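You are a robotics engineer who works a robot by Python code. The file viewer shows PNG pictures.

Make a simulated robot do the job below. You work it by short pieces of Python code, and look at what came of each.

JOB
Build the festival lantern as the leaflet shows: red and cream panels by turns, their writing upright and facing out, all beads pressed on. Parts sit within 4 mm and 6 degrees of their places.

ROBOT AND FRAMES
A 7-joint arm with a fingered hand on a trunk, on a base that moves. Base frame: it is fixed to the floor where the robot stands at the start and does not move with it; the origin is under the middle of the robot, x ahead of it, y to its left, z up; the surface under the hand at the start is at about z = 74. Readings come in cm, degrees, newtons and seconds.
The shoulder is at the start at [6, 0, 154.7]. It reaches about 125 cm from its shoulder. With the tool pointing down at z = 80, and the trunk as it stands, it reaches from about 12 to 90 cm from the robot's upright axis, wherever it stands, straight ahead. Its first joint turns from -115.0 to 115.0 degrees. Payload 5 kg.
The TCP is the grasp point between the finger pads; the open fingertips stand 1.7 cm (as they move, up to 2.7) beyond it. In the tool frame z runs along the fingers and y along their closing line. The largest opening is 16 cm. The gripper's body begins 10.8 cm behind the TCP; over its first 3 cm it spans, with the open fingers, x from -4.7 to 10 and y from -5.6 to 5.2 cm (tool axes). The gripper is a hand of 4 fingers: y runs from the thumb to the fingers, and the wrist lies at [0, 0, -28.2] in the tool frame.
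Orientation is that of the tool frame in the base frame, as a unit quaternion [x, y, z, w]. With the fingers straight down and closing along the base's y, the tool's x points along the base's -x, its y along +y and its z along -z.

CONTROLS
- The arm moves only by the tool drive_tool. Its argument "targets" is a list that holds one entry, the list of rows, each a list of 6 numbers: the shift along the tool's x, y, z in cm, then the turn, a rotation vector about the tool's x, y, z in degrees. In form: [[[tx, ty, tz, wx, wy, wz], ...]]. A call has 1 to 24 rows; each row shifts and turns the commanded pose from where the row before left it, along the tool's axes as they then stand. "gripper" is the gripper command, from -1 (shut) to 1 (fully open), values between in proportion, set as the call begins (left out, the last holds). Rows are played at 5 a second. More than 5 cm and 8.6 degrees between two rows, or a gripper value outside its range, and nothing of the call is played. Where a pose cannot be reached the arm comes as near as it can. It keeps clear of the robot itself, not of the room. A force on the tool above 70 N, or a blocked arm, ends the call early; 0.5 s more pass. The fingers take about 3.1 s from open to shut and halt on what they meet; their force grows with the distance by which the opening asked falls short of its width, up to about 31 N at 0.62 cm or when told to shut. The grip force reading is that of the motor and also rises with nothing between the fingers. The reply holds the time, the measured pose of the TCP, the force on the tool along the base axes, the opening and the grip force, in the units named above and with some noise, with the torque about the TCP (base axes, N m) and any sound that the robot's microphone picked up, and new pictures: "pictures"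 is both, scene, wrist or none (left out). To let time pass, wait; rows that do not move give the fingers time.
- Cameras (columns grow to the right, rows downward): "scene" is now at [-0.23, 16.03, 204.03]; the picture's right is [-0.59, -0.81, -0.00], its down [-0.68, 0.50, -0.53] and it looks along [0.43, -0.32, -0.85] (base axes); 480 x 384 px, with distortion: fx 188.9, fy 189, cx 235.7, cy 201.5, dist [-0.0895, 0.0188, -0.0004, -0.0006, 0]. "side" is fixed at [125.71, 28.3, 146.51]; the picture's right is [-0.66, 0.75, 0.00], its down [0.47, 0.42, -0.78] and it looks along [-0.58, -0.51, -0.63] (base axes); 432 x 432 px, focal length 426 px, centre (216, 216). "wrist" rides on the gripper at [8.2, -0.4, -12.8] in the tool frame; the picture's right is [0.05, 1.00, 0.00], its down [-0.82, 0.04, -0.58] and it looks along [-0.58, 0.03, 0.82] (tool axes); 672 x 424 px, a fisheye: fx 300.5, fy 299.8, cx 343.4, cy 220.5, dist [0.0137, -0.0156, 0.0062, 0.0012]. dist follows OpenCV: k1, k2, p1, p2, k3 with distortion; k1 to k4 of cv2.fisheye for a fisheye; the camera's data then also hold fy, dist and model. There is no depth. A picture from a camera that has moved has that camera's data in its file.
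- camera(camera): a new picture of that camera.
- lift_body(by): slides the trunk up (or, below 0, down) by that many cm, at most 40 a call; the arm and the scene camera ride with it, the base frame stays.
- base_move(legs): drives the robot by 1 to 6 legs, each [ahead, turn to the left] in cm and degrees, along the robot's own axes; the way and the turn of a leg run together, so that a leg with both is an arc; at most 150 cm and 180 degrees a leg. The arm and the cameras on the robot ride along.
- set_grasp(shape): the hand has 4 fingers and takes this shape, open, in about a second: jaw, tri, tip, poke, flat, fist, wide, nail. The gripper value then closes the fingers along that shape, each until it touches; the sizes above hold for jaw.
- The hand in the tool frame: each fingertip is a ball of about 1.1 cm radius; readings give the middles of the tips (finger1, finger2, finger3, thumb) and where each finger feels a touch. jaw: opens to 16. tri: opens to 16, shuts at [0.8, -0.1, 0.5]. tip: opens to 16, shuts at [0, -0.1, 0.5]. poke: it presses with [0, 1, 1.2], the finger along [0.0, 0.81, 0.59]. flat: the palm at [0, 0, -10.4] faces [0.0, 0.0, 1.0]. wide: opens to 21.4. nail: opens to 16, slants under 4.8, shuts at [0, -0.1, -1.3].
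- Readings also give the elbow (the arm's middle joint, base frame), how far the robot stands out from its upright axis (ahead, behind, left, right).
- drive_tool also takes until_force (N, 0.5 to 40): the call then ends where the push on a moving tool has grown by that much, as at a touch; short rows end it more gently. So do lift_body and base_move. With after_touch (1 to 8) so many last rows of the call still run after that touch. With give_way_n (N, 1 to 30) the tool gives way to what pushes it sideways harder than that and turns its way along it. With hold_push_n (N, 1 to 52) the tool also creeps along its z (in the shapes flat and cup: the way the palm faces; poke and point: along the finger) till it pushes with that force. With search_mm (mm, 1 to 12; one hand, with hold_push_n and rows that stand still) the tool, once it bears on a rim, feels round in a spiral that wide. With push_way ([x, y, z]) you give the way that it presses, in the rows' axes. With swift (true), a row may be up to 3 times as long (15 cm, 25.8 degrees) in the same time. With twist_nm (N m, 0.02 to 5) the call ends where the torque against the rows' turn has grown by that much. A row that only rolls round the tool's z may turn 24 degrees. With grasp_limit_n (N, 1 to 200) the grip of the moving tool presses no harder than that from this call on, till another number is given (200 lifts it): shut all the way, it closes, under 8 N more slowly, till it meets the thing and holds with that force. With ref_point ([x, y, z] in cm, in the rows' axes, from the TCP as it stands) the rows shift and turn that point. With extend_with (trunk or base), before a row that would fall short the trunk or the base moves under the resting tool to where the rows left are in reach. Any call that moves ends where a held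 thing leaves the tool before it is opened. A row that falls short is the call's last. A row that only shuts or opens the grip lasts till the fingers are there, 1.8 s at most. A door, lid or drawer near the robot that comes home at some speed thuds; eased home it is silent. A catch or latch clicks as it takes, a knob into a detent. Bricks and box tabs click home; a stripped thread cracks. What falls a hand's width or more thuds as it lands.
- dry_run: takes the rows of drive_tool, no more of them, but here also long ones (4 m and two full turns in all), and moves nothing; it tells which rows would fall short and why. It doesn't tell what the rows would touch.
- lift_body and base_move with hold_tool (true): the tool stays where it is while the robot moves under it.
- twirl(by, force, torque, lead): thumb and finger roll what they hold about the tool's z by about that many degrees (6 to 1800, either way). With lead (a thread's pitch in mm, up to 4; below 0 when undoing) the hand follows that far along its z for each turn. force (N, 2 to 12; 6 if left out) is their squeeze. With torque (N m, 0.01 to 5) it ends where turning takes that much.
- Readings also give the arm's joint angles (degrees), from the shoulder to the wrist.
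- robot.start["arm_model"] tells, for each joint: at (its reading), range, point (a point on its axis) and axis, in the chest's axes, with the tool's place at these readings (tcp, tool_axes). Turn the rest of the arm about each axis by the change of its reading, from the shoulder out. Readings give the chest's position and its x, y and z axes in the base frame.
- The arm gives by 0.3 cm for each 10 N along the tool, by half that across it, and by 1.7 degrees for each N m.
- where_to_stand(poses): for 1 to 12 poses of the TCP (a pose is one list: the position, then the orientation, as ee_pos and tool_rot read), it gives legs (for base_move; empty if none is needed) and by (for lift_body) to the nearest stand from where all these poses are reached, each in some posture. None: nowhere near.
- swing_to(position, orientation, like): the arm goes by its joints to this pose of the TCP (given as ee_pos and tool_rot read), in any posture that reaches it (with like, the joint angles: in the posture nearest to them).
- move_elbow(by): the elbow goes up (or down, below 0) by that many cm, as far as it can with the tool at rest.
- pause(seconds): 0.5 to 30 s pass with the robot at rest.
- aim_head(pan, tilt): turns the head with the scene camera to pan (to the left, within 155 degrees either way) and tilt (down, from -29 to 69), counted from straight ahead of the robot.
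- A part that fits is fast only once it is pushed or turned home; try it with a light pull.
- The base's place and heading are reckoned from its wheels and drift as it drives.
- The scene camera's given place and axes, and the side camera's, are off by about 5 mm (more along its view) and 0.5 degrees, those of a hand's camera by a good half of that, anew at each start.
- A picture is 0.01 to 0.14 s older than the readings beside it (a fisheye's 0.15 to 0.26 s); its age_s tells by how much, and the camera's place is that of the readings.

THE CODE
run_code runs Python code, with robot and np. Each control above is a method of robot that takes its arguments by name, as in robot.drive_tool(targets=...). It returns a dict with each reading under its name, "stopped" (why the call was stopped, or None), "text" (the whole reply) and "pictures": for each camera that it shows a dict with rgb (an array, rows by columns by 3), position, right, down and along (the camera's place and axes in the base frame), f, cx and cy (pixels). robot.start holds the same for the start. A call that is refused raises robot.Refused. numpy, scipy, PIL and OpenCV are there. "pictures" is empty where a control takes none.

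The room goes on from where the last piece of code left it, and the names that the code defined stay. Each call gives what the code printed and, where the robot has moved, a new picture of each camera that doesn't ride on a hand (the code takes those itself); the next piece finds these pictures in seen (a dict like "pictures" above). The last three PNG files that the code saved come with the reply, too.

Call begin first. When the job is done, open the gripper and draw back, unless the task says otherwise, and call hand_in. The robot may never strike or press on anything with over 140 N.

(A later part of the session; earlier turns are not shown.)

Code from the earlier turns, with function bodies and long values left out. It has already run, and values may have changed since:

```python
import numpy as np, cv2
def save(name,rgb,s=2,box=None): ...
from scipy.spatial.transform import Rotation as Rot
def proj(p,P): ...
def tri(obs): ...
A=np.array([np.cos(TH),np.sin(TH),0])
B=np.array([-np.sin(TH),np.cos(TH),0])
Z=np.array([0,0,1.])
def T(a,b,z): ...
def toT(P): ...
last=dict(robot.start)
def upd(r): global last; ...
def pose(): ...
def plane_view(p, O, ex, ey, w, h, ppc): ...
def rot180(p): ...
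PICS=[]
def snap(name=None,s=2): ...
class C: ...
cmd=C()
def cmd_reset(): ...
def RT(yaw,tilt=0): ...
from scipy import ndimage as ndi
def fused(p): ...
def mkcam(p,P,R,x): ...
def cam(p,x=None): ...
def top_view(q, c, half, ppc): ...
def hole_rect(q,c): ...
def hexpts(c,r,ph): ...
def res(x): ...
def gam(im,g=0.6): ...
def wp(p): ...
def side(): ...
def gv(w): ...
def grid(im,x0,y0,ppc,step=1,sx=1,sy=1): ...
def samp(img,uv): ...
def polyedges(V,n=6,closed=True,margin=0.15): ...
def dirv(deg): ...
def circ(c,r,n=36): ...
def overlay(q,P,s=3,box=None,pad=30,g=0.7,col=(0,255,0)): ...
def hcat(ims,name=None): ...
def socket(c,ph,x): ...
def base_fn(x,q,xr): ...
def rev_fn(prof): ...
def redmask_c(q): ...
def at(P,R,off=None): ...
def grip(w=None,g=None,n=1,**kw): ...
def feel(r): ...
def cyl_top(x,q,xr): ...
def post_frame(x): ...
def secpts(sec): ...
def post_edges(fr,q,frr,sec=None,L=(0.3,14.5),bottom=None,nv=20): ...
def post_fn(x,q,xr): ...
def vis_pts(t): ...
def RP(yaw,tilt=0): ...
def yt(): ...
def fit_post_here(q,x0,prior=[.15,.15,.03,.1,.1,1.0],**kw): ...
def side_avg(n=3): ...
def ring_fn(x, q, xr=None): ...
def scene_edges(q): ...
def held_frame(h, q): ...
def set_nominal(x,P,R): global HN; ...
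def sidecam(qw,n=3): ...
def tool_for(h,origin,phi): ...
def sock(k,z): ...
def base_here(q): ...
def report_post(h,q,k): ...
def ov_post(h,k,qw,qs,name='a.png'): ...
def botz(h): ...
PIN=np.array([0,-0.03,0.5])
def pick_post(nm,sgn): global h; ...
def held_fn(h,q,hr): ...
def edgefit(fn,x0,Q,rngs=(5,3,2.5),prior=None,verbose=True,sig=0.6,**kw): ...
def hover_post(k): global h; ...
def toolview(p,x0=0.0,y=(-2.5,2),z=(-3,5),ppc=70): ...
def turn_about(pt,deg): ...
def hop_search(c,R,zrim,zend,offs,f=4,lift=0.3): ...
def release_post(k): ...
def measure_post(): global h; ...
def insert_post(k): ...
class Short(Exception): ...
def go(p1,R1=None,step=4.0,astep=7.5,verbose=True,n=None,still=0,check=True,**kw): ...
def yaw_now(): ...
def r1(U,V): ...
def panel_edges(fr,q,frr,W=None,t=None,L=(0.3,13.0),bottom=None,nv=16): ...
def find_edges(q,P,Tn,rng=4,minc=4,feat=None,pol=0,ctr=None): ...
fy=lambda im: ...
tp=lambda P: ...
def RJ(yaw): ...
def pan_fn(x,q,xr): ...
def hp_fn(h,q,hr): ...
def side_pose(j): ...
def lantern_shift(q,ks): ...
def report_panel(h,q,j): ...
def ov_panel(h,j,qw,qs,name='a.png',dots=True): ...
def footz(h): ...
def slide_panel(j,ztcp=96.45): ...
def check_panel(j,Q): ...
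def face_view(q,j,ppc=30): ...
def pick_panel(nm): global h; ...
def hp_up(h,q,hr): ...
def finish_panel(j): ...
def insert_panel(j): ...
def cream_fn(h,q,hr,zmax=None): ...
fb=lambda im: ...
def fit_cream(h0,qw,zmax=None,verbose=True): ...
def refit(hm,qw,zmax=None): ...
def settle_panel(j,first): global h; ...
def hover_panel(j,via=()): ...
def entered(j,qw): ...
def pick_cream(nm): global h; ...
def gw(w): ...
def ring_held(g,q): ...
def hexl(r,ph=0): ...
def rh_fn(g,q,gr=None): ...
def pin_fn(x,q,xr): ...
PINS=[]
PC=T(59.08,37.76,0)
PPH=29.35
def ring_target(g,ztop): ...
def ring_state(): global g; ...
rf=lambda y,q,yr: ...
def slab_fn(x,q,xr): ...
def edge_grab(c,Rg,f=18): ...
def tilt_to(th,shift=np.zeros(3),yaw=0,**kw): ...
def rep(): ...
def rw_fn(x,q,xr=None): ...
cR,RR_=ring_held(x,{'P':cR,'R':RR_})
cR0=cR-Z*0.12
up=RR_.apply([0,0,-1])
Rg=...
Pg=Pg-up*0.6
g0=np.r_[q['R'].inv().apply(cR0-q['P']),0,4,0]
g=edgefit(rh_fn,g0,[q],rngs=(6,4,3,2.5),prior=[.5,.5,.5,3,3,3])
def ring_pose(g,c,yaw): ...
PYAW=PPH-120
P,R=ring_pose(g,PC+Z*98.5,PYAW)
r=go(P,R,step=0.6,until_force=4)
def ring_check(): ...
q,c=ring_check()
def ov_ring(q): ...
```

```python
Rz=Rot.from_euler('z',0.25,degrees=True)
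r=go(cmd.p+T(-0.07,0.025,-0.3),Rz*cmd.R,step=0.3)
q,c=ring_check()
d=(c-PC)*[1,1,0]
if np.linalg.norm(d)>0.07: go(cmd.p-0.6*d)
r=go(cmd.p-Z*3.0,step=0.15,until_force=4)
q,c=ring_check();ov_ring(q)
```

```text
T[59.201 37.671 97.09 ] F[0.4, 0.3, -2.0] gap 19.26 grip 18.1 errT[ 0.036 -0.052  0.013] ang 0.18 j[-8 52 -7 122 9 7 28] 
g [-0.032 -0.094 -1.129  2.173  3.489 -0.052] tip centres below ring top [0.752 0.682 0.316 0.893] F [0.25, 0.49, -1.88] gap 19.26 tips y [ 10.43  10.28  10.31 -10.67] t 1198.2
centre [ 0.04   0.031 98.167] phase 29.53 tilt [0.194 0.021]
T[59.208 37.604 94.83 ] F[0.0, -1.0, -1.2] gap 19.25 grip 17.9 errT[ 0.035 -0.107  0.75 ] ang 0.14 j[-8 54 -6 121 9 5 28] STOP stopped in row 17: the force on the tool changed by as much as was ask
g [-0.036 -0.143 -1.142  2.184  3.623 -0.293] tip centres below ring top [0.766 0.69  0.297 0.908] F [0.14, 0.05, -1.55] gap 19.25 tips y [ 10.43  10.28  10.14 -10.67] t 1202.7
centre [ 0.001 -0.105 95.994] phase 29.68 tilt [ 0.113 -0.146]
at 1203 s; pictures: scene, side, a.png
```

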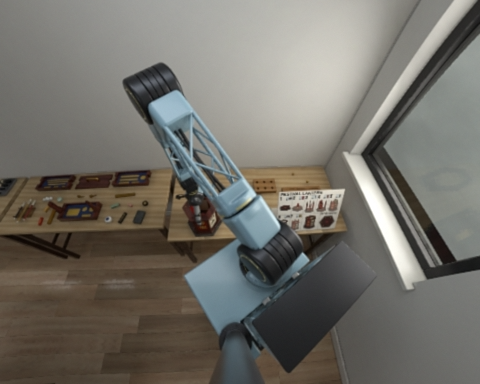

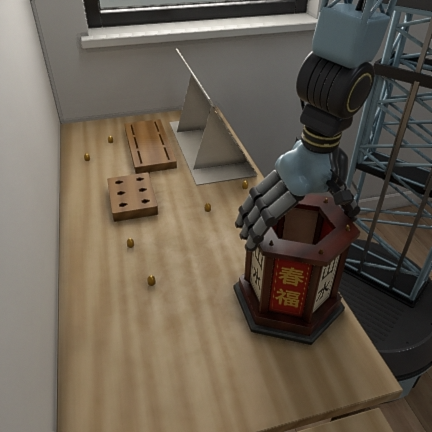

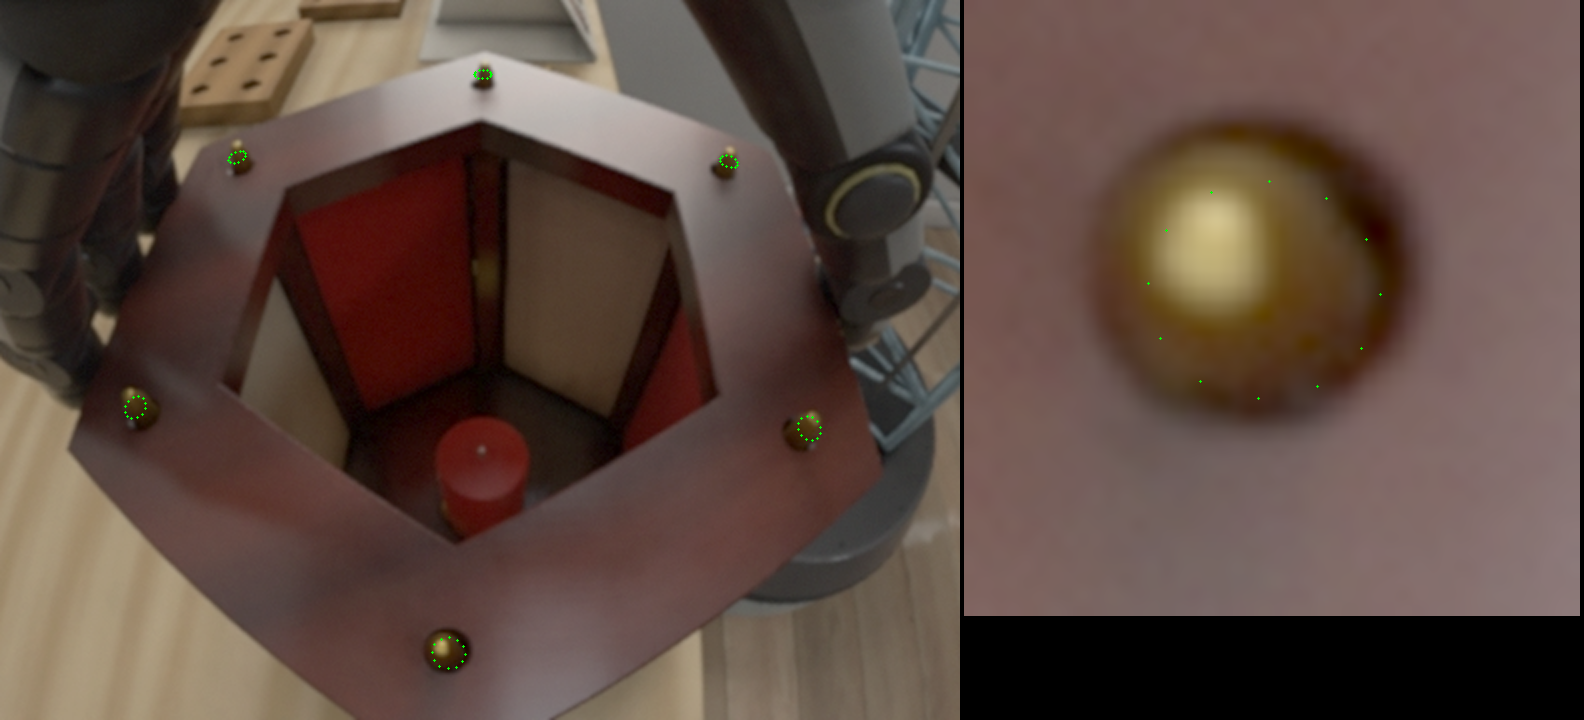

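```python
r=go(cmd.p-Z*0.6+B*0.05,step=0.1,until_force=6)
q,c=ring_check()
r=grip(g=gw(21),n=4)
r=go(cmd.p+Z*7,step=1.5)
LV=[snap()]
r=go(T(57,37.7,103),RT(0,-5));LV.append(snap('a.png',1.5))
r=go(T(59,35,103),RT(80,-5));LV.append(snap())
QL=[cam(p) for p in LV]
def rw_fn(x,q,xr=None):
    q2=dict(q);q2['P']=PC+Z*95.9;q2['R']=RT(PPH); P,Tn,vis=rh_fn(x,q2); vis=vis.copy(); vis[-72:]=False; return P,Tn,vis
xr=edgefit(rw_fn,np.zeros(6),QL,rngs=(4,3,2.5),prior=[.5,.5,.5,3,3,3]);cc,_=ring_held(xr,{'P':PC+Z*95.9,'R':RT(PPH)});print(xr,toT(cc))
```

```text
T[59.08  37.582 94.9  ] F[-0.9, 0.0, 0.6] gap 19.26 grip 18.4 errT[-0.128 -0.073  0.67 ] ang 0.18 j[-8 54 -6 121 10 5 28] STOP stopped in row 4: the force on the tool changed by as much as was aske
g [-0.037 -0.143 -1.136  2.119  3.535 -0.269] tip centres below ring top [0.768 0.696 0.308 0.89 ] F [-0.03, -0.41, 0.37] gap 19.26 tips y [ 10.43  10.28  10.14 -10.67] t 1204.6
centre [-0.07  -0.106 96.029] phase 29.71 tilt [-0.069 -0.02 ]
T[ 59.181  37.777 101.9  ] F[-1.0, -0.4, 0.6] gap 21.02 grip 0.0 errT[0.101 0.195 0.   ] ang 0.18 j[-9 46 -8 124 9 11 28] 
T[ 56.904  37.792 103.05 ] F[-0.6, 0.8, -0.5] gap 21.02 grip 0.0 errT[-0.096  0.092  0.05 ] ang 0.56 j[14 45 16 124 -30 17 -30] 
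T[ 59.054  34.894 103.09 ] F[-0.6, 0.2, 0.0] gap 21.02 grip 0.0 errT[ 0.054 -0.106  0.09 ] ang 0.34 j[23 48 25 125 -61 26 -83] 
n [87, 80, 88] mad 0.34
[ 0.064  0.042 -0.    -0.584 -0.067 -0.222] [59.003 37.765 95.9  ]
at 1215 s; pictures: scene, side, a.png
```

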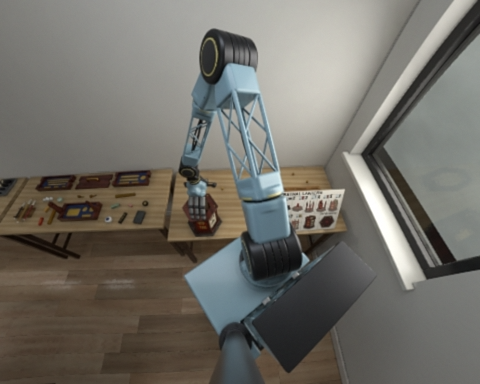

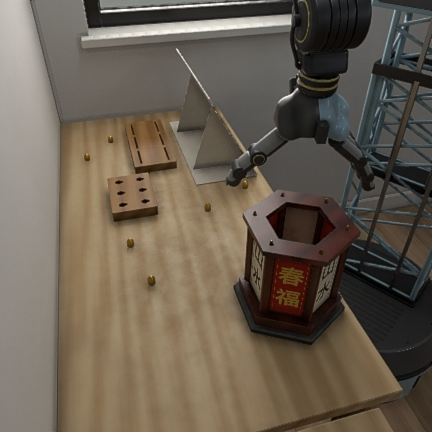

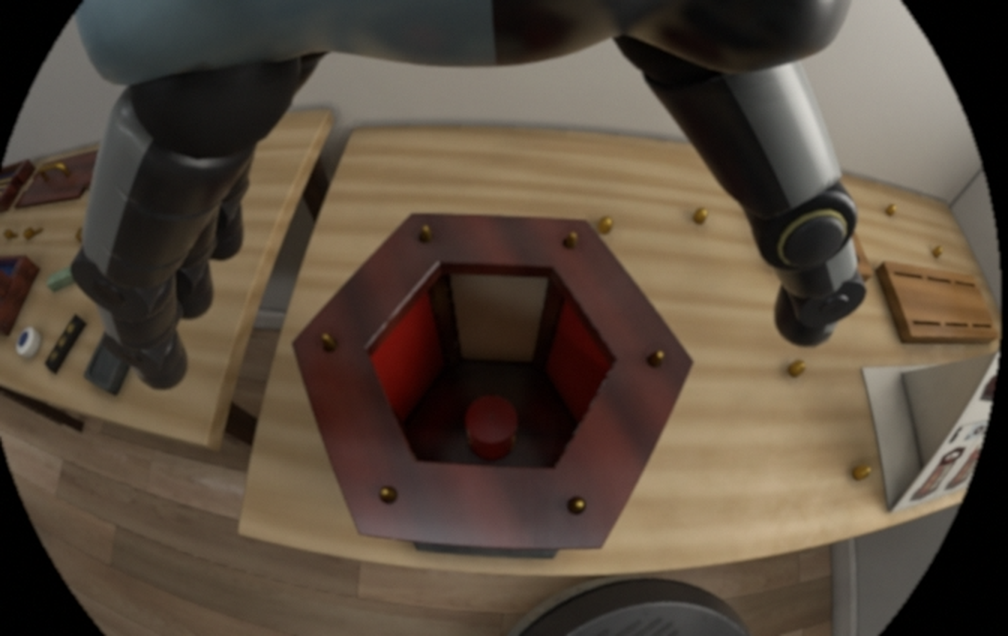

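```python
print(pose())
```

```text
(array([ 68.53,  -2.4 , 103.11]), Rotation.from_matrix(array([[-0.677, -0.733, -0.058],
                            [-0.731,  0.68 , -0.062],
                            [ 0.085,  0.   , -0.996]])))
at 1215 s; pictures: none, as the robot has not moved
```

```python
go(T(64,30,112),RT(60,0))
r=upd(robot.set_grasp(shape='tip')); print(feel(r))
go(T(78,24,108),RT(0,0))
q=snap('a.png')
go(T(82,24,92),RT(0,0))
q2=snap('b.png')
```

```text
T[ 64.058  30.058 112.02 ] F[-0.2, 0.0, 0.2] gap 21.02 grip 0.1 errT[0.058 0.058 0.02 ] ang 0.44 j[39 39 34 125 -46 29 -86] 
{'stopped': None, 'finger_gap': 16.0, 'grip_force': 0.2, 'fingertips': [[3.0, 12.44, -1.38], [-0.01, 9.18, 0.58], [-3.0, 12.3, -1.38], [-0.02, -9.47, 0.37]]}
T[ 77.988  23.868 107.94 ] F[0.5, -0.6, 0.0] gap 16.0 grip 0.1 errT[-0.012 -0.132 -0.06 ] ang 0.16 j[36 47 20 108 -29 31 -53] 
T[82.143 23.866 91.81 ] F[0.4, 0.5, 0.0] gap 16.0 grip 0.1 errT[ 0.143 -0.134 -0.19 ] ang 0.18 j[32 64 14 95 -33 25 -52]
at 1223 s; pictures: scene, side, a.png, b.png
```

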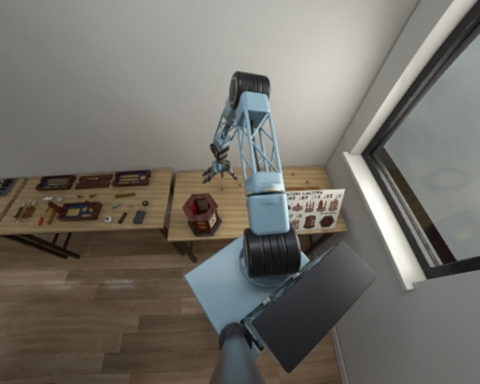

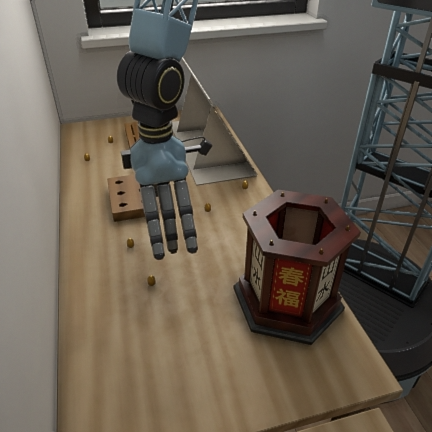

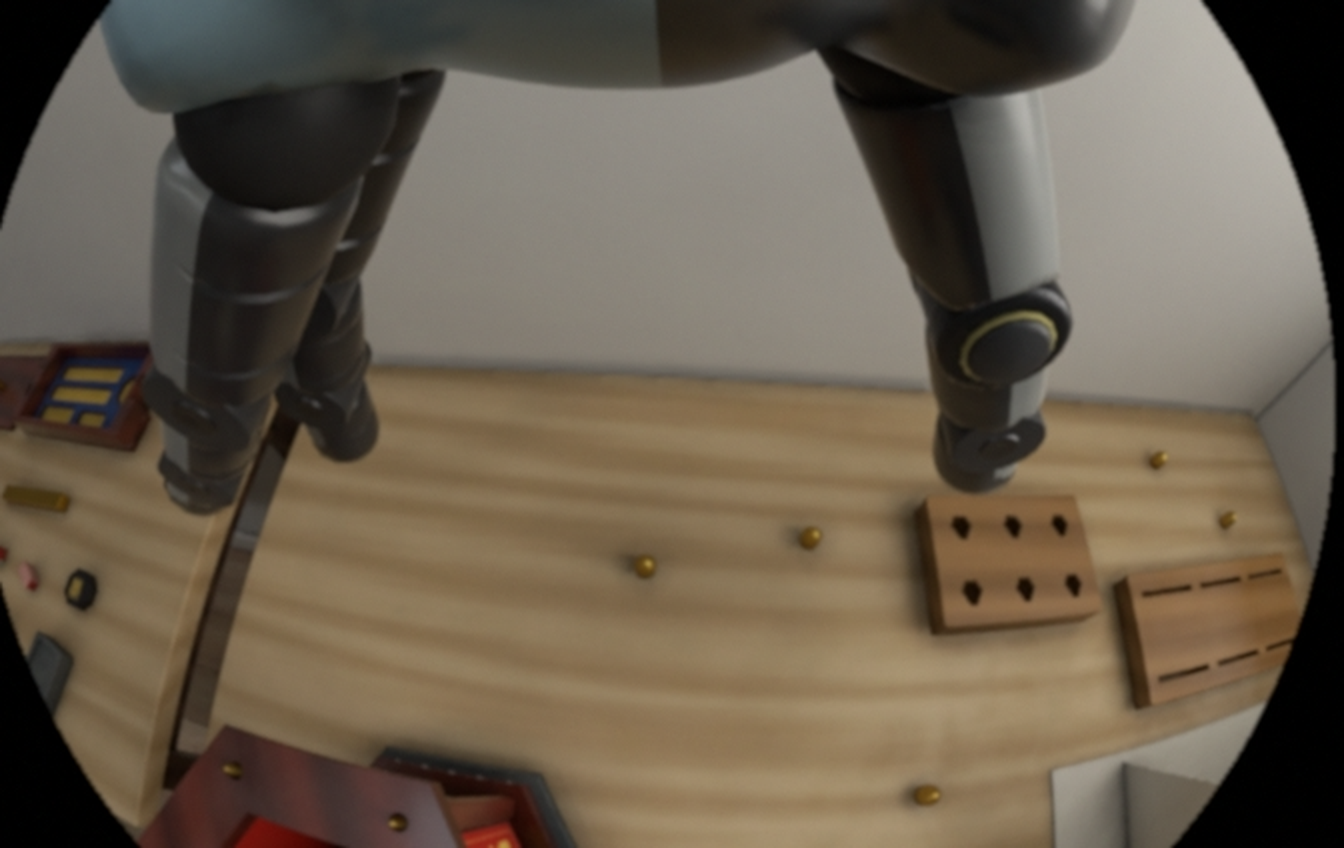

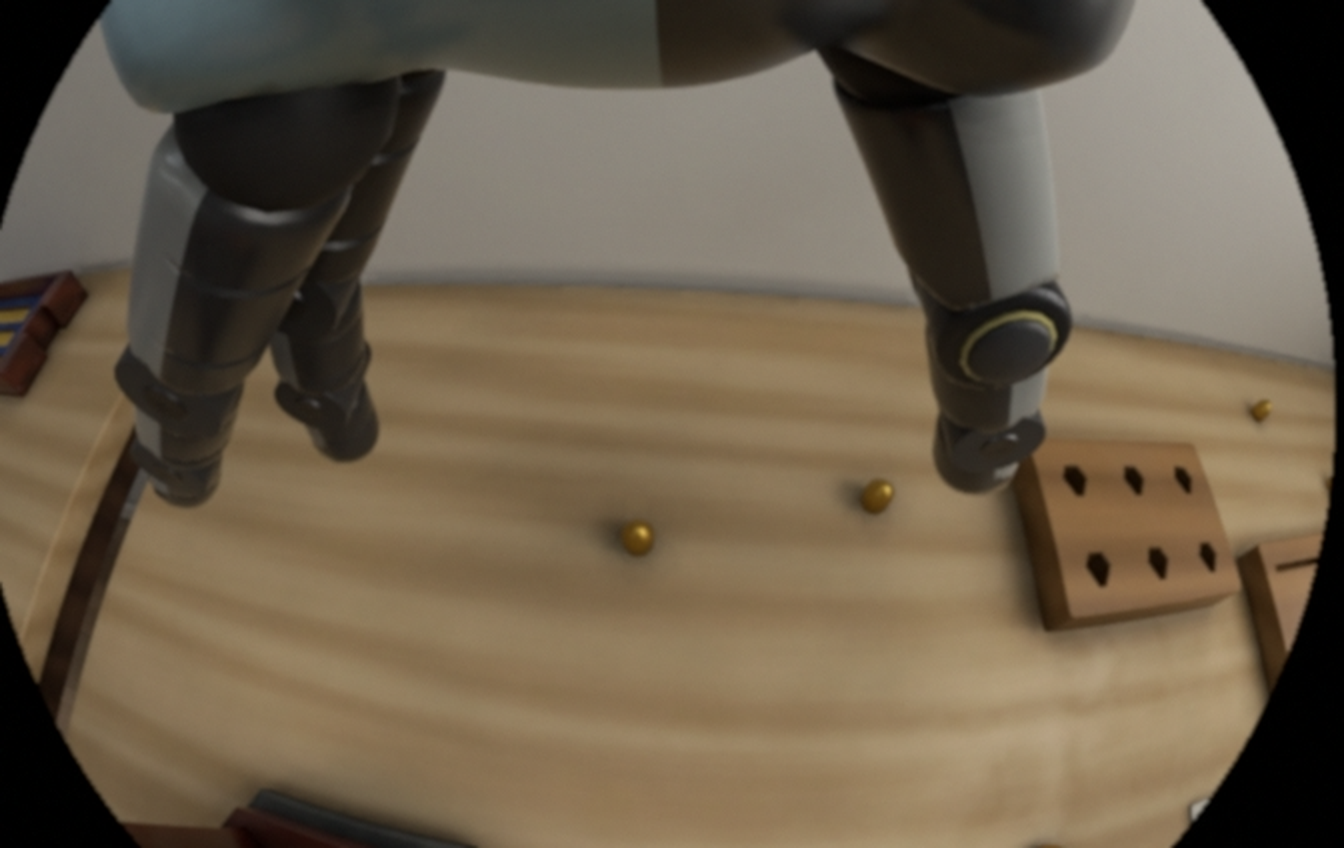

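```python
grip(w=8,n=1)
BV=[q2]
for (p,R) in [(T(85,24.5,80),RT(40,25)),(T(86,26,79),RT(0,0)),(T(86.5,25,80),RT(90,20))]:
    go(p,R); BV.append(snap())
ims=[overlay(q,np.array([T(86.9,26.2,74),T(86.9,26.2,76.1)]),s=6,pad=28) for q in BV]
hcat(ims,'a.png'); save('b.png',rot180(BV[1]),2)
```

```text
T[85.005 24.533 80.22 ] F[-0.7, 0.3, 0.1] gap 8.0 grip 0.1 errT[0.005 0.033 0.22 ] ang 0.27 j[24 76 -3 96 -49 -21 -70] 
T[85.986 26.098 78.89 ] F[0.0, 0.1, 0.2] gap 8.0 grip 0.0 errT[-0.014  0.098 -0.11 ] ang 0.28 j[30 80 15 78 -36 26 -52] 
T[86.521 24.945 79.94 ] F[0.0, 0.1, 0.3] gap 8.0 grip 0.0 errT[ 0.021 -0.055 -0.06 ] ang 0.15 j[59 92 46 80 -60 33 -146]
at 1234 s; pictures: scene, side, a.png, b.png
```

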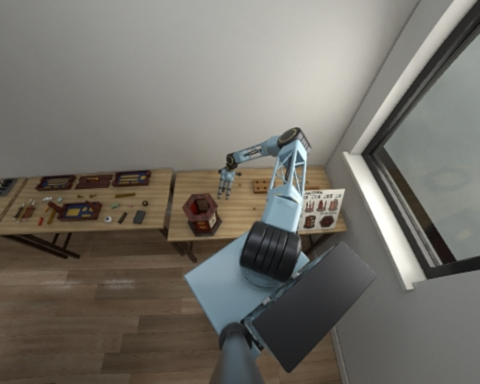

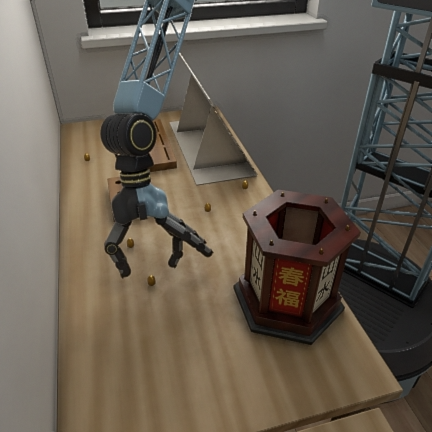

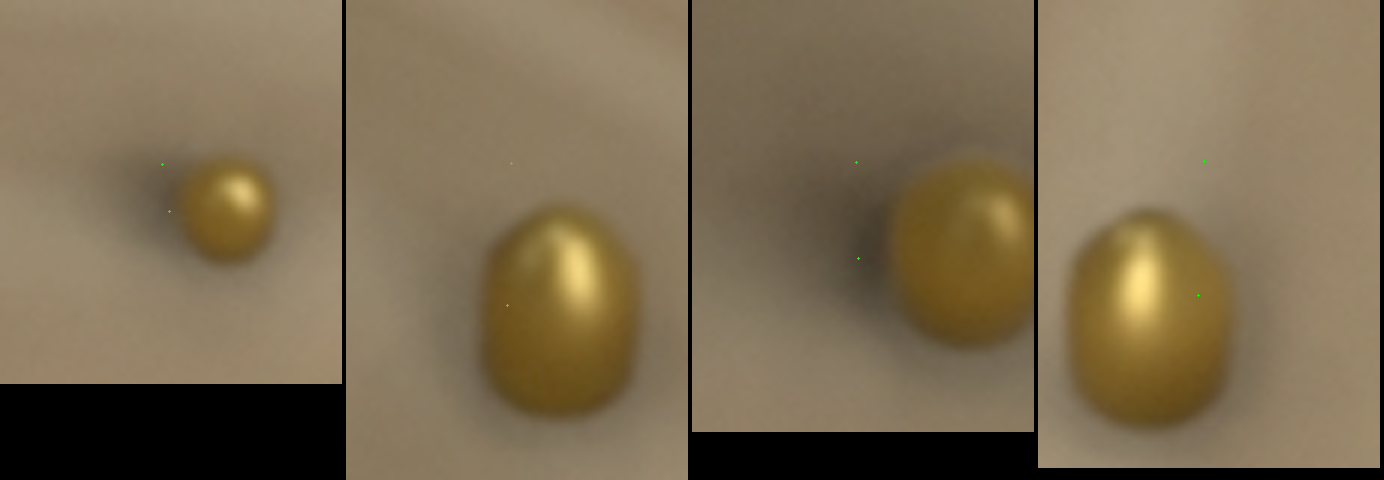

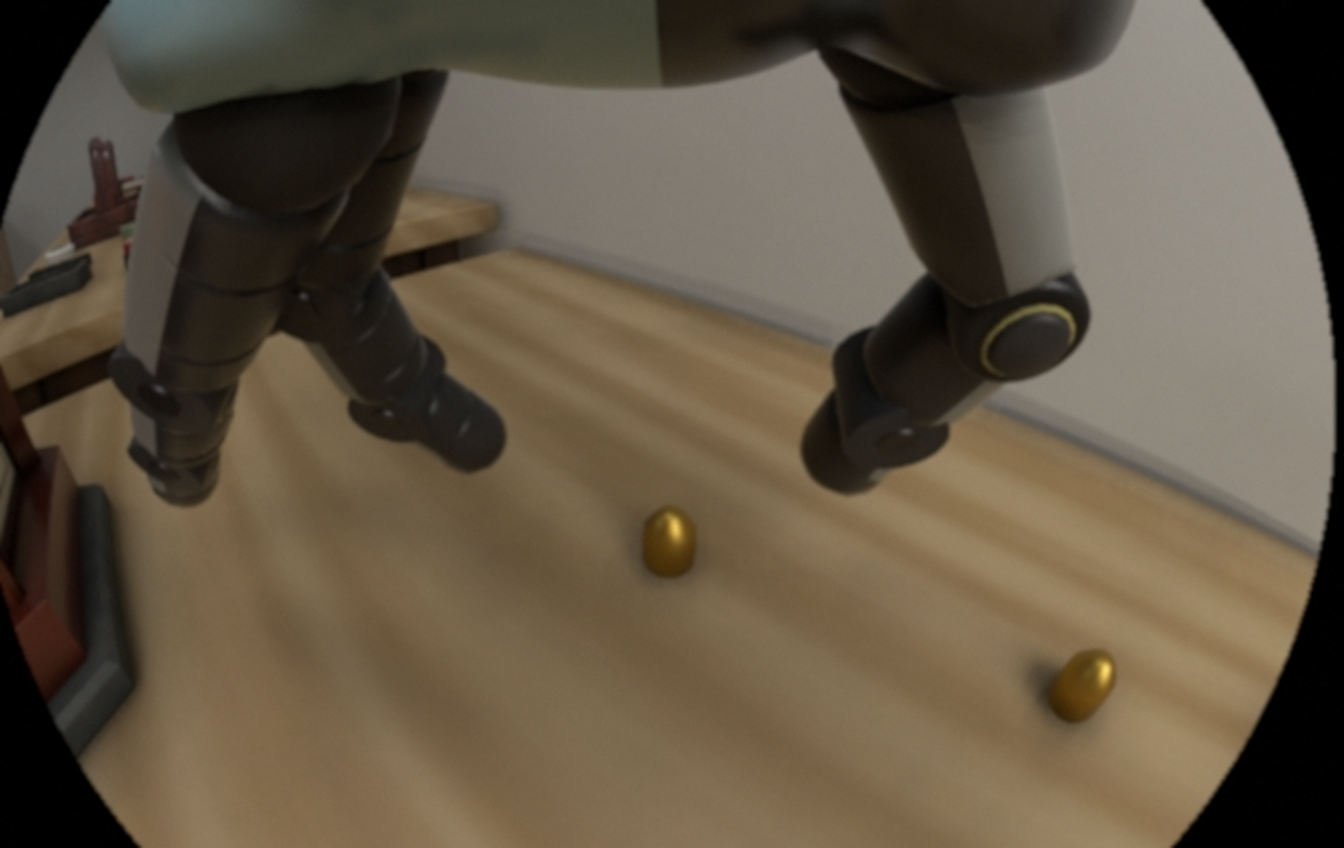

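```python
print({k:v for k,v in last.items() if k not in('pictures','text')})
go(T(85,24.5,86),RT(30,5))
r=upd(robot.move_elbow(by=15)); cmd_reset(); print(yt(),toT(np.array(r['elbow'])))
```

```text
{'stopped': None, 't': 1234.3, 'ee_pos': [86.31, -25.57, 79.91], 'tool_rot': [-0.472, 0.864, 0.085, 0.154], 'wrist_force': [0.0, -1.0, -0.1], 'mean force': [0.17, 0.36, 0.0], 'wrist_torque': [-0.02, 0.01, -0.01], 'finger_gap': 8.0, 'grip_force': 0.1, 'shape': 'tip', 'fingertips': [[2.91, 12.48, -1.53], [0.02, 5.08, 0.58], [-2.98, 12.5, -1.5], [-0.08, -5.28, 0.31]], 'joint angles': [58.7, 92.1, 46.2, 79.7, -60.0, 32.7, -146.1], 'elbow': [47.73, -40.72, 137.57], 'trunk travel left (down, up)': [-78.1, 20.9], 'robot x, y, heading': [13.36, 0.31, 0.2], 'stands out': [80.8, 31.0, 35.0, 49.7], 'chest position': [13.06, -0.07, 142.54], 'chest axes': [[1.0, 0.0014, -0.0001], [-0.0014, 1.0, 0.0001], [0.0001, -0.0001, 1.0]], 'head pan, tilt': [-36.3, 57.7]}
T[84.859 24.464 86.03 ] F[0.2, -0.5, 0.5] gap 8.0 grip 0.0 errT[-0.141 -0.036  0.03 ] ang 0.58 j[36 72 20 91 -51 21 -69] 
27 70 7 91 -18 16 -95 [ 63.992  15.535 155.78 ]
at 1238 s; pictures: scene, side
```

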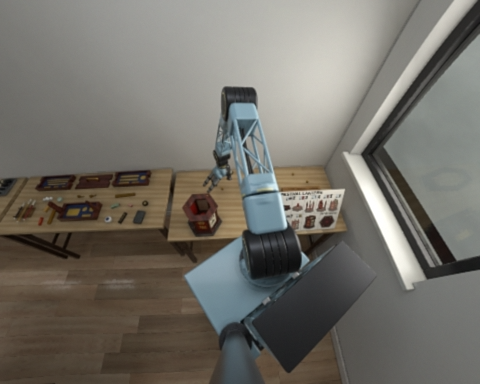

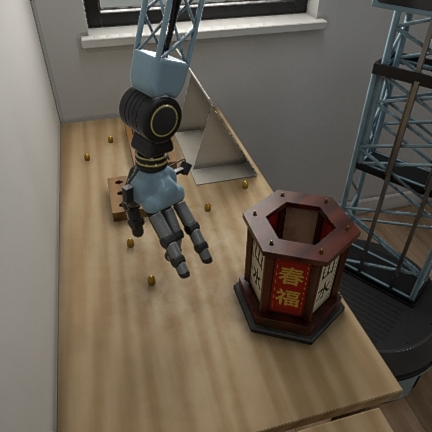

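```python
gold=lambda im:(im[...,0]+im[...,1])/2-1.45*im[...,2]
def blob(q,P,rad=22):
    uv=proj(q,P)[0]; g=ndi.gaussian_filter(gold(q['rgb'].astype(float)),1.0)
    yy,xx=np.mgrid[:g.shape[0],:g.shape[1]]; m=np.hypot(xx-uv[0],yy-uv[1])<rad
    bg=np.median(g[m&(np.hypot(xx-uv[0],yy-uv[1])>rad*0.8)]); 
    mm=m&(g>bg+0.4*(np.percentile(g[m],99)-bg)); lab,n=ndi.label(mm)
    sz=ndi.sum(mm,lab,range(1,n+1)); k=1+np.argmax(sz); c=ndi.center_of_mass(lab==k)
    return np.array([c[1],c[0]])
QB=[cam(p) for p in BV]
X,e=tri([(q,blob(q,T(86.6,25.3,75),35)) for q in QB]); print(toT(X),e)
X=toT(X)
def prof(x): return (x[:2],[(x[3],x[2]),(x[3],x[2]+x[4]),(x[5],x[2]+x[6]),(x[7],x[2]+x[8])])
fn=rev_fn(prof)
x=edgefit(fn,[X[0],X[1],73.95,0.72,1.4,0.5,1.85,0.15,2.15],QB,rngs=(4,3,2.5),prior=[1,1,.1,.3,.3,.2,.1,.1,.3],feat=gold,pol=-1); print(x.round(3))
hcat([overlay(q,fn(x,q,x)[0],s=8,pad=8) for q in QB],'a.png')
```

```text
[86.497 24.878 74.909] [array([0.2, 0.5]), array([ 0.4, -0.8]), array([-0.3,  0.8]), array([ 0.8, -0.2])]
n [62, 64, 62, 62] mad 0.32
[86.515 24.902 74.107  0.805  1.184  0.479  1.89   0.156  2.2  ]
at 1238 s; pictures: a.png
```

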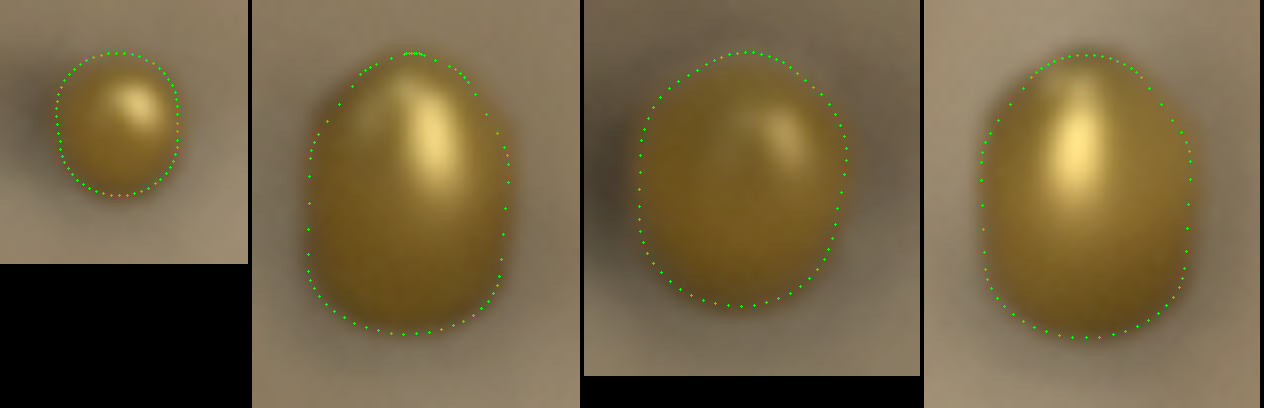

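```python
blue=lambda im:im[...,2]
lum=lambda im:im[...,2]*0.7+im[...,1]*0.3
def prof(x): return (x[:2],[(x[9],x[2]),(x[3],x[2]+0.15),(x[3],x[2]+x[4]),(x[5],x[2]+x[6]),(x[7],x[2]+x[8])])
fn=rev_fn(prof)
for ft in (blue,lum):
    x=edgefit(fn,[86.5,24.9,73.95,0.82,1.5,0.55,1.95,0.2,2.3,0.75],QB,rngs=(3,2.5,2.5),prior=[1,1,.05,.3,.3,.2,.05,.1,.3,.2],feat=ft,pol=1,minc=3); print(x.round(3))
hcat([overlay(q,fn(x,q,x)[0],s=8,pad=8) for q in QB],'a.png')
# rectified side views
ims=[]
for q in QB[1::2]:
    c=T(x[0],x[1],75.1); d=c-q['position']; d/=np.linalg.norm(d); ex=np.cross(d,Z); ex/=np.linalg.norm(ex); ey=np.cross(d,ex)
    print('elev',np.degrees(np.arcsin(-d[2])))
    im=plane_view(q,c-ex*1.6-ey*1.6,ex,ey,3.2,3.2,150); ims.append(gam(im,0.7)); ims.append(np.repeat(np.clip(im[...,2:]*2.2,0,255).astype(np.uint8),3,2))
hcat(ims,'b.png')
```

```text
n [60, 66, 49, 62] mad 0.31
[86.515 24.891 73.971  0.856  1.28   0.595  1.967  0.211  2.363  0.714]
n [57, 66, 43, 60] mad 0.33
[86.516 24.898 73.976  0.869  1.25   0.6    1.965  0.212  2.363  0.714]
elev 42.391066823620186
elev 48.97226335381237
at 1238 s; pictures: a.png, b.png
```

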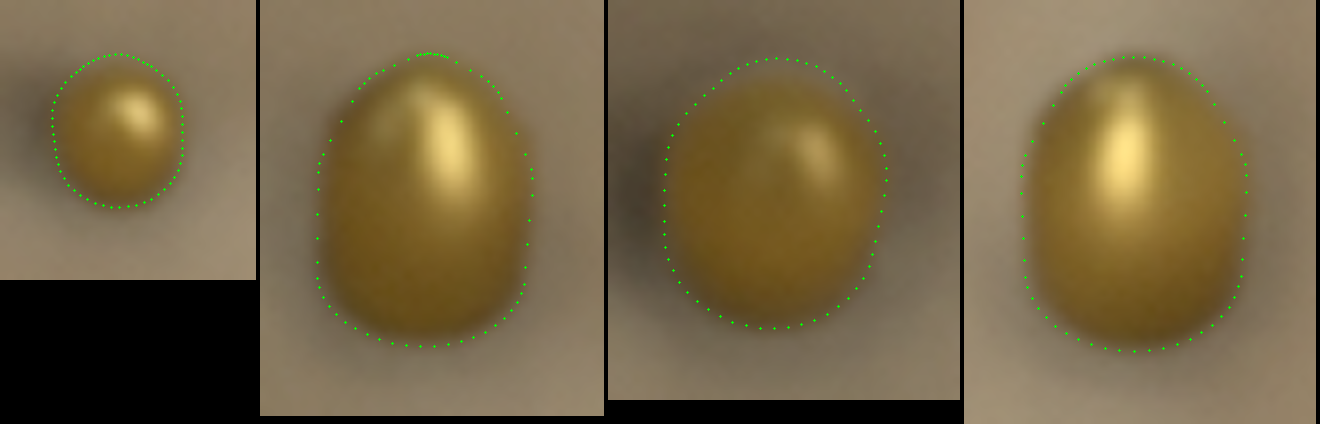

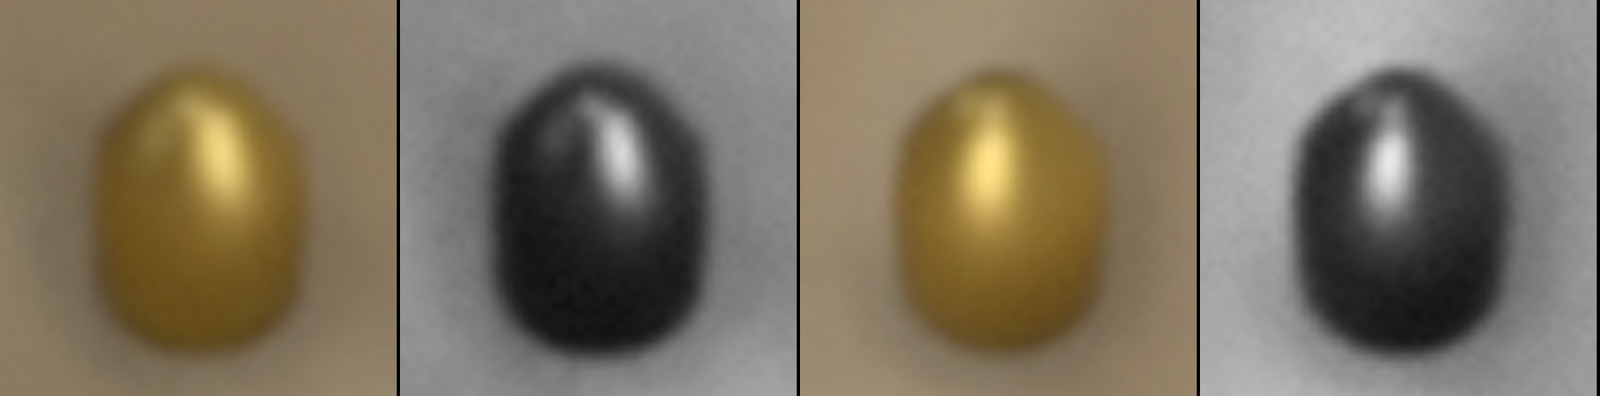

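```python
BP=[(0.72,0.0),(0.85,0.15),(0.85,1.33),(0.59,1.96),(0.2,2.35)]
def beadfit(Q,x0,z=73.96,rngs=(5,3,2.5),verbose=True):
    f=rev_fn(lambda x:(x[:2],[(r_,z+h) for r_,h in BP]))
    x=edgefit(f,x0,Q,rngs=rngs,feat=blue,pol=1,minc=3,verbose=verbose); return x,f
b1,f=beadfit(QB,[86.5,24.9]); print(b1)
R=RP(0,0)
grip(w=3.4,n=1)
go(at(T(*b1,78.5),R),R)
q=cam(snap('a.png')); x,f=beadfit([q],b1); print(x, toT(q['P']+q['R'].apply(PIN)), q['tips'])
```

```text
n [60, 66, 53, 60] mad 0.36
[86.521 24.901]
T[86.436 24.986 79.19 ] F[0.2, 0.1, -0.3] gap 3.43 grip 0.1 errT[-0.084  0.078  0.189] ang 0.45 j[25 79 4 78 -3 23 -79] 
n [60] mad 0.47
[86.571 24.875] [86.472 24.986 78.629] [[ 3.   12.39 -1.55]
 [ 0.08  2.7   0.7 ]
 [-3.02 12.29 -1.32]
 [ 0.   -2.99  0.39]]
at 1242 s; pictures: scene, side, a.png
```

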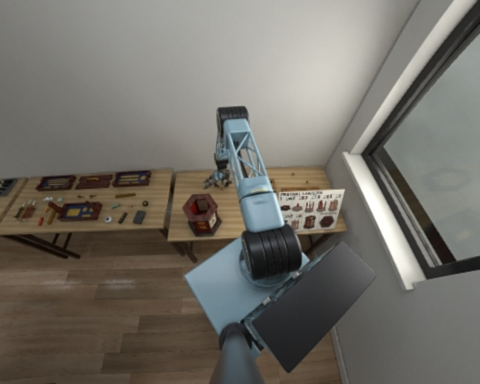

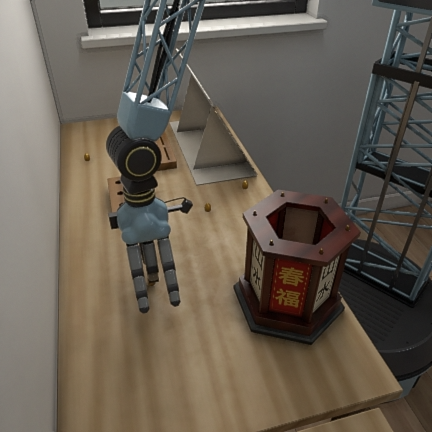

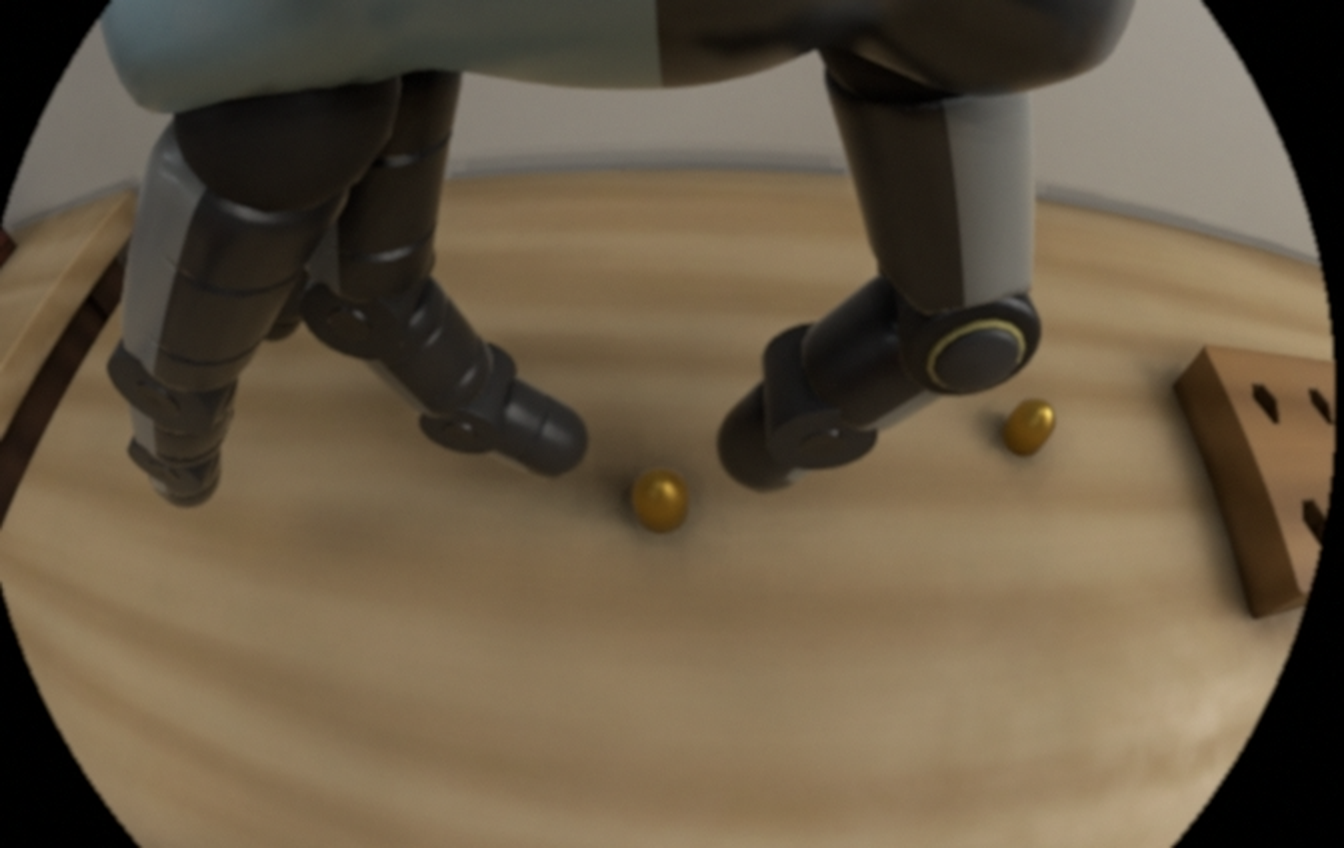

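```python
grip(w=2.8,n=1)
go(at(T(*b1,75.9),R),R)
r=go(at(T(*b1,74.7),R),R,step=0.12,until_force=2.5)
r=upd(robot.pause(seconds=0.6)); print(feel(r), r['text'][-600:])
q=cam(snap()); x,f=beadfit([q],b1); print(x, toT(q['P']+q['R'].apply(PIN)), q['tips'])
save('a.png',overlay(q,f(x,q,x)[0],s=5,pad=60),1)
```

```text
T[86.395 24.995 76.36 ] F[0.6, 0.9, 0.1] gap 2.89 grip 0.2 errT[-0.126  0.087 -0.041] ang 0.29 j[24 82 4 76 -3 22 -79] 
T[86.503 24.862 76.01 ] F[0.5, 1.3, 1.7] gap 2.8 grip 0.0 errT[-0.017 -0.045  0.809] ang 0.19 j[25 82 4 75 -3 22 -79] STOP stopped in row 6: the force on the tool changed by as much as was aske
{'stopped': None, 'mean force': [0.24, 0.56, 2.53], 'finger_gap': 2.77, 'grip_force': 0.1, 'fingertips': [[2.99, 12.39, -1.39], [-0.04, 2.39, 0.62], [-2.98, 12.43, -1.42], [0.03, -2.59, 0.43]], 'touch': [None, None, None, [0.33, -2.9, 1.95]]} 5, 2.2]
mean force: [0.24, 0.56, 2.53]
wrist_torque: [0.0, 0.05, -0.02]
finger_gap: 2.77
grip_force: 0.1
shape: tip
fingertips: [[2.99, 12.39, -1.39], [-0.04, 2.39, 0.62], [-2.98, 12.43, -1.42], [0.03, -2.59, 0.43]]
touch: [-, -, -, [0.33, -2.9, 1.95]]
joint angles: [24.6, 82.4, 3.8, 75.3, -3.1, 21.7, -78.7]
elbow: [64.74, -20.2, 145.06]
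trunk travel left (down, up): [-78.3, 20.7]
robot x, y, heading: [13.36, 0.31, 0.2]
stands out: [84.0, 31.0, 35.0, 35.0]
chest position: [12.97, -0.06, 142.83]
chest axes: [[1.0, 0.0015, 0.0], [-0.0015, 1.0, 0.0], [0.0, 0.0, 1.0]]
head pan, tilt: [-36.3, 57.7]
n [43] mad 0.77
[86.462 24.904] [86.549 24.899 75.506] [[ 2.99 12.39 -1.39]
 [-0.04  2.39  0.62]
 [-2.98 12.43 -1.42]
 [ 0.03 -2.59  0.43]]
at 1246 s; pictures: scene, side, a.png
```

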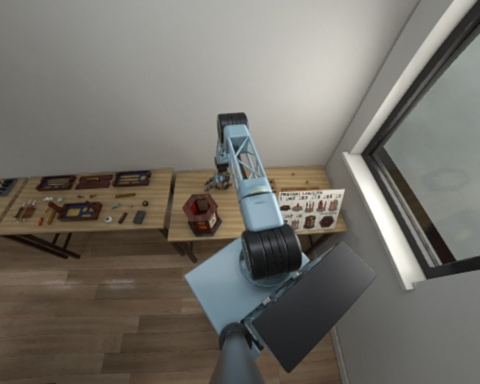

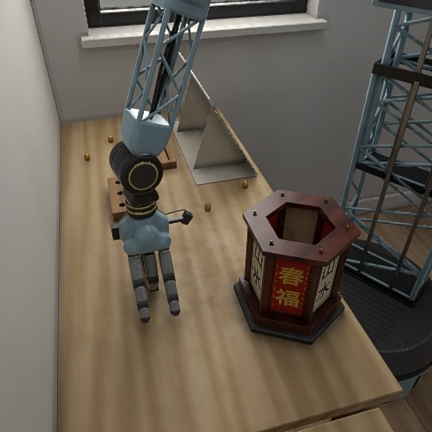

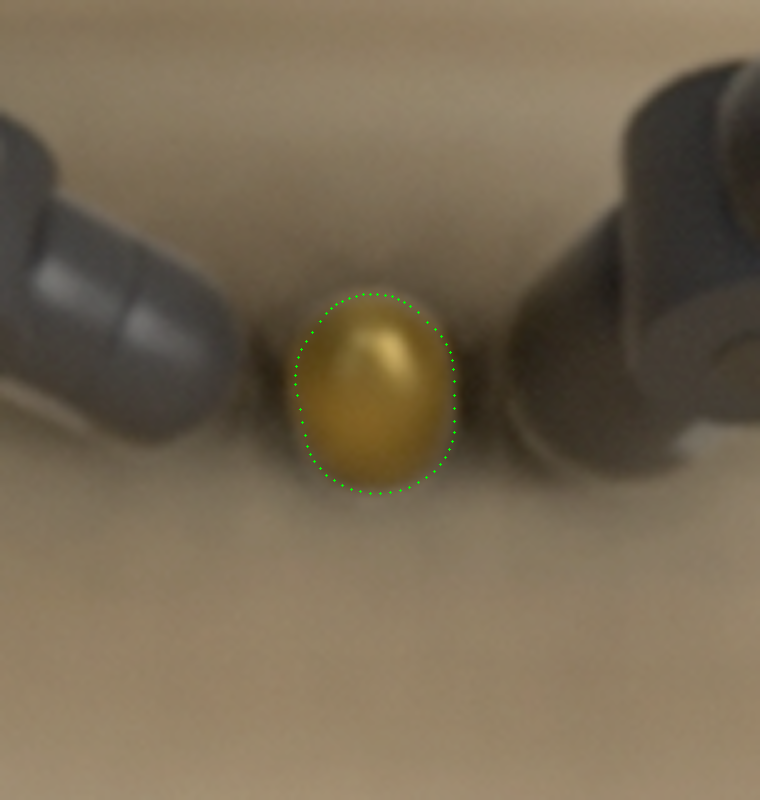

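```python
go(at(T(*b1,80),R),R)
r=upd(robot.set_grasp(shape='nail')); grip(w=2.8,n=2); r=upd(robot.pause(seconds=0.5)); print(feel(r))
R=RT(0,0)
NO=np.array([0,-0.03,-1.3])
go(at(T(*b1,76.0),R,NO),R)
q=cam(snap('b.png')); print(q['tips'])
r=go(at(T(*b1,74.6),R,NO),R,step=0.1,until_force=2.0)
r=upd(robot.pause(seconds=0.6)); print(feel(r))
q=cam(snap()); x,f=beadfit([q],b1); print(x, toT(q['P']+q['R'].apply(NO)), q['tips'])
save('a.png',overlay(q,f(x,q,x)[0],s=5,pad=60),1)
```

```text
T[86.486 24.852 80.55 ] F[0.1, 0.1, -0.9] gap 2.86 grip 0.0 errT[-0.034 -0.056  0.049] ang 0.41 j[25 77 4 80 -3 22 -78] 
{'stopped': None, 'mean force': [0.1, -0.12, 0.18], 'finger_gap': 2.82, 'grip_force': 0.2, 'fingertips': [[3.0, 12.13, -1.16], [-0.03, 2.39, -1.2], [-3.04, 12.44, -1.4], [-0.02, -2.74, -1.42]]}
T[86.502 25.087 74.78 ] F[0.1, 0.1, 0.1] gap 2.82 grip 0.2 errT[-0.019  0.156  0.08 ] ang 0.45 j[22 84 2 73 -4 22 -76] 
[[ 3.   12.13 -1.16]
 [-0.03  2.39 -1.2 ]
 [-3.04 12.44 -1.4 ]
 [-0.02 -2.74 -1.42]]
T[86.585 25.069 73.91 ] F[0.0, 0.4, 1.6] gap 2.82 grip 0.1 errT[0.064 0.138 0.61 ] ang 0.38 j[22 85 1 72 -4 23 -75] STOP stopped in row 11: the force on the tool changed by as much as was ask
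{'stopped': None, 'mean force': [0.25, 0.29, 1.98], 'finger_gap': 2.82, 'grip_force': 0.0, 'fingertips': [[3.04, 12.5, -1.51], [-0.03, 2.39, -1.2], [-3.04, 12.44, -1.4], [-0.02, -2.74, -1.42]], 'touch': [None, [0.33, 1.9, -0.08], None, None]}
n [47] mad 0.98
[86.492 24.857] [86.647 24.948 75.148] [[ 3.04 12.5  -1.51]
 [-0.03  2.39 -1.2 ]
 [-3.04 12.44 -1.4 ]
 [-0.02 -2.74 -1.42]]
at 1257 s; pictures: scene, side, b.png, a.png
```

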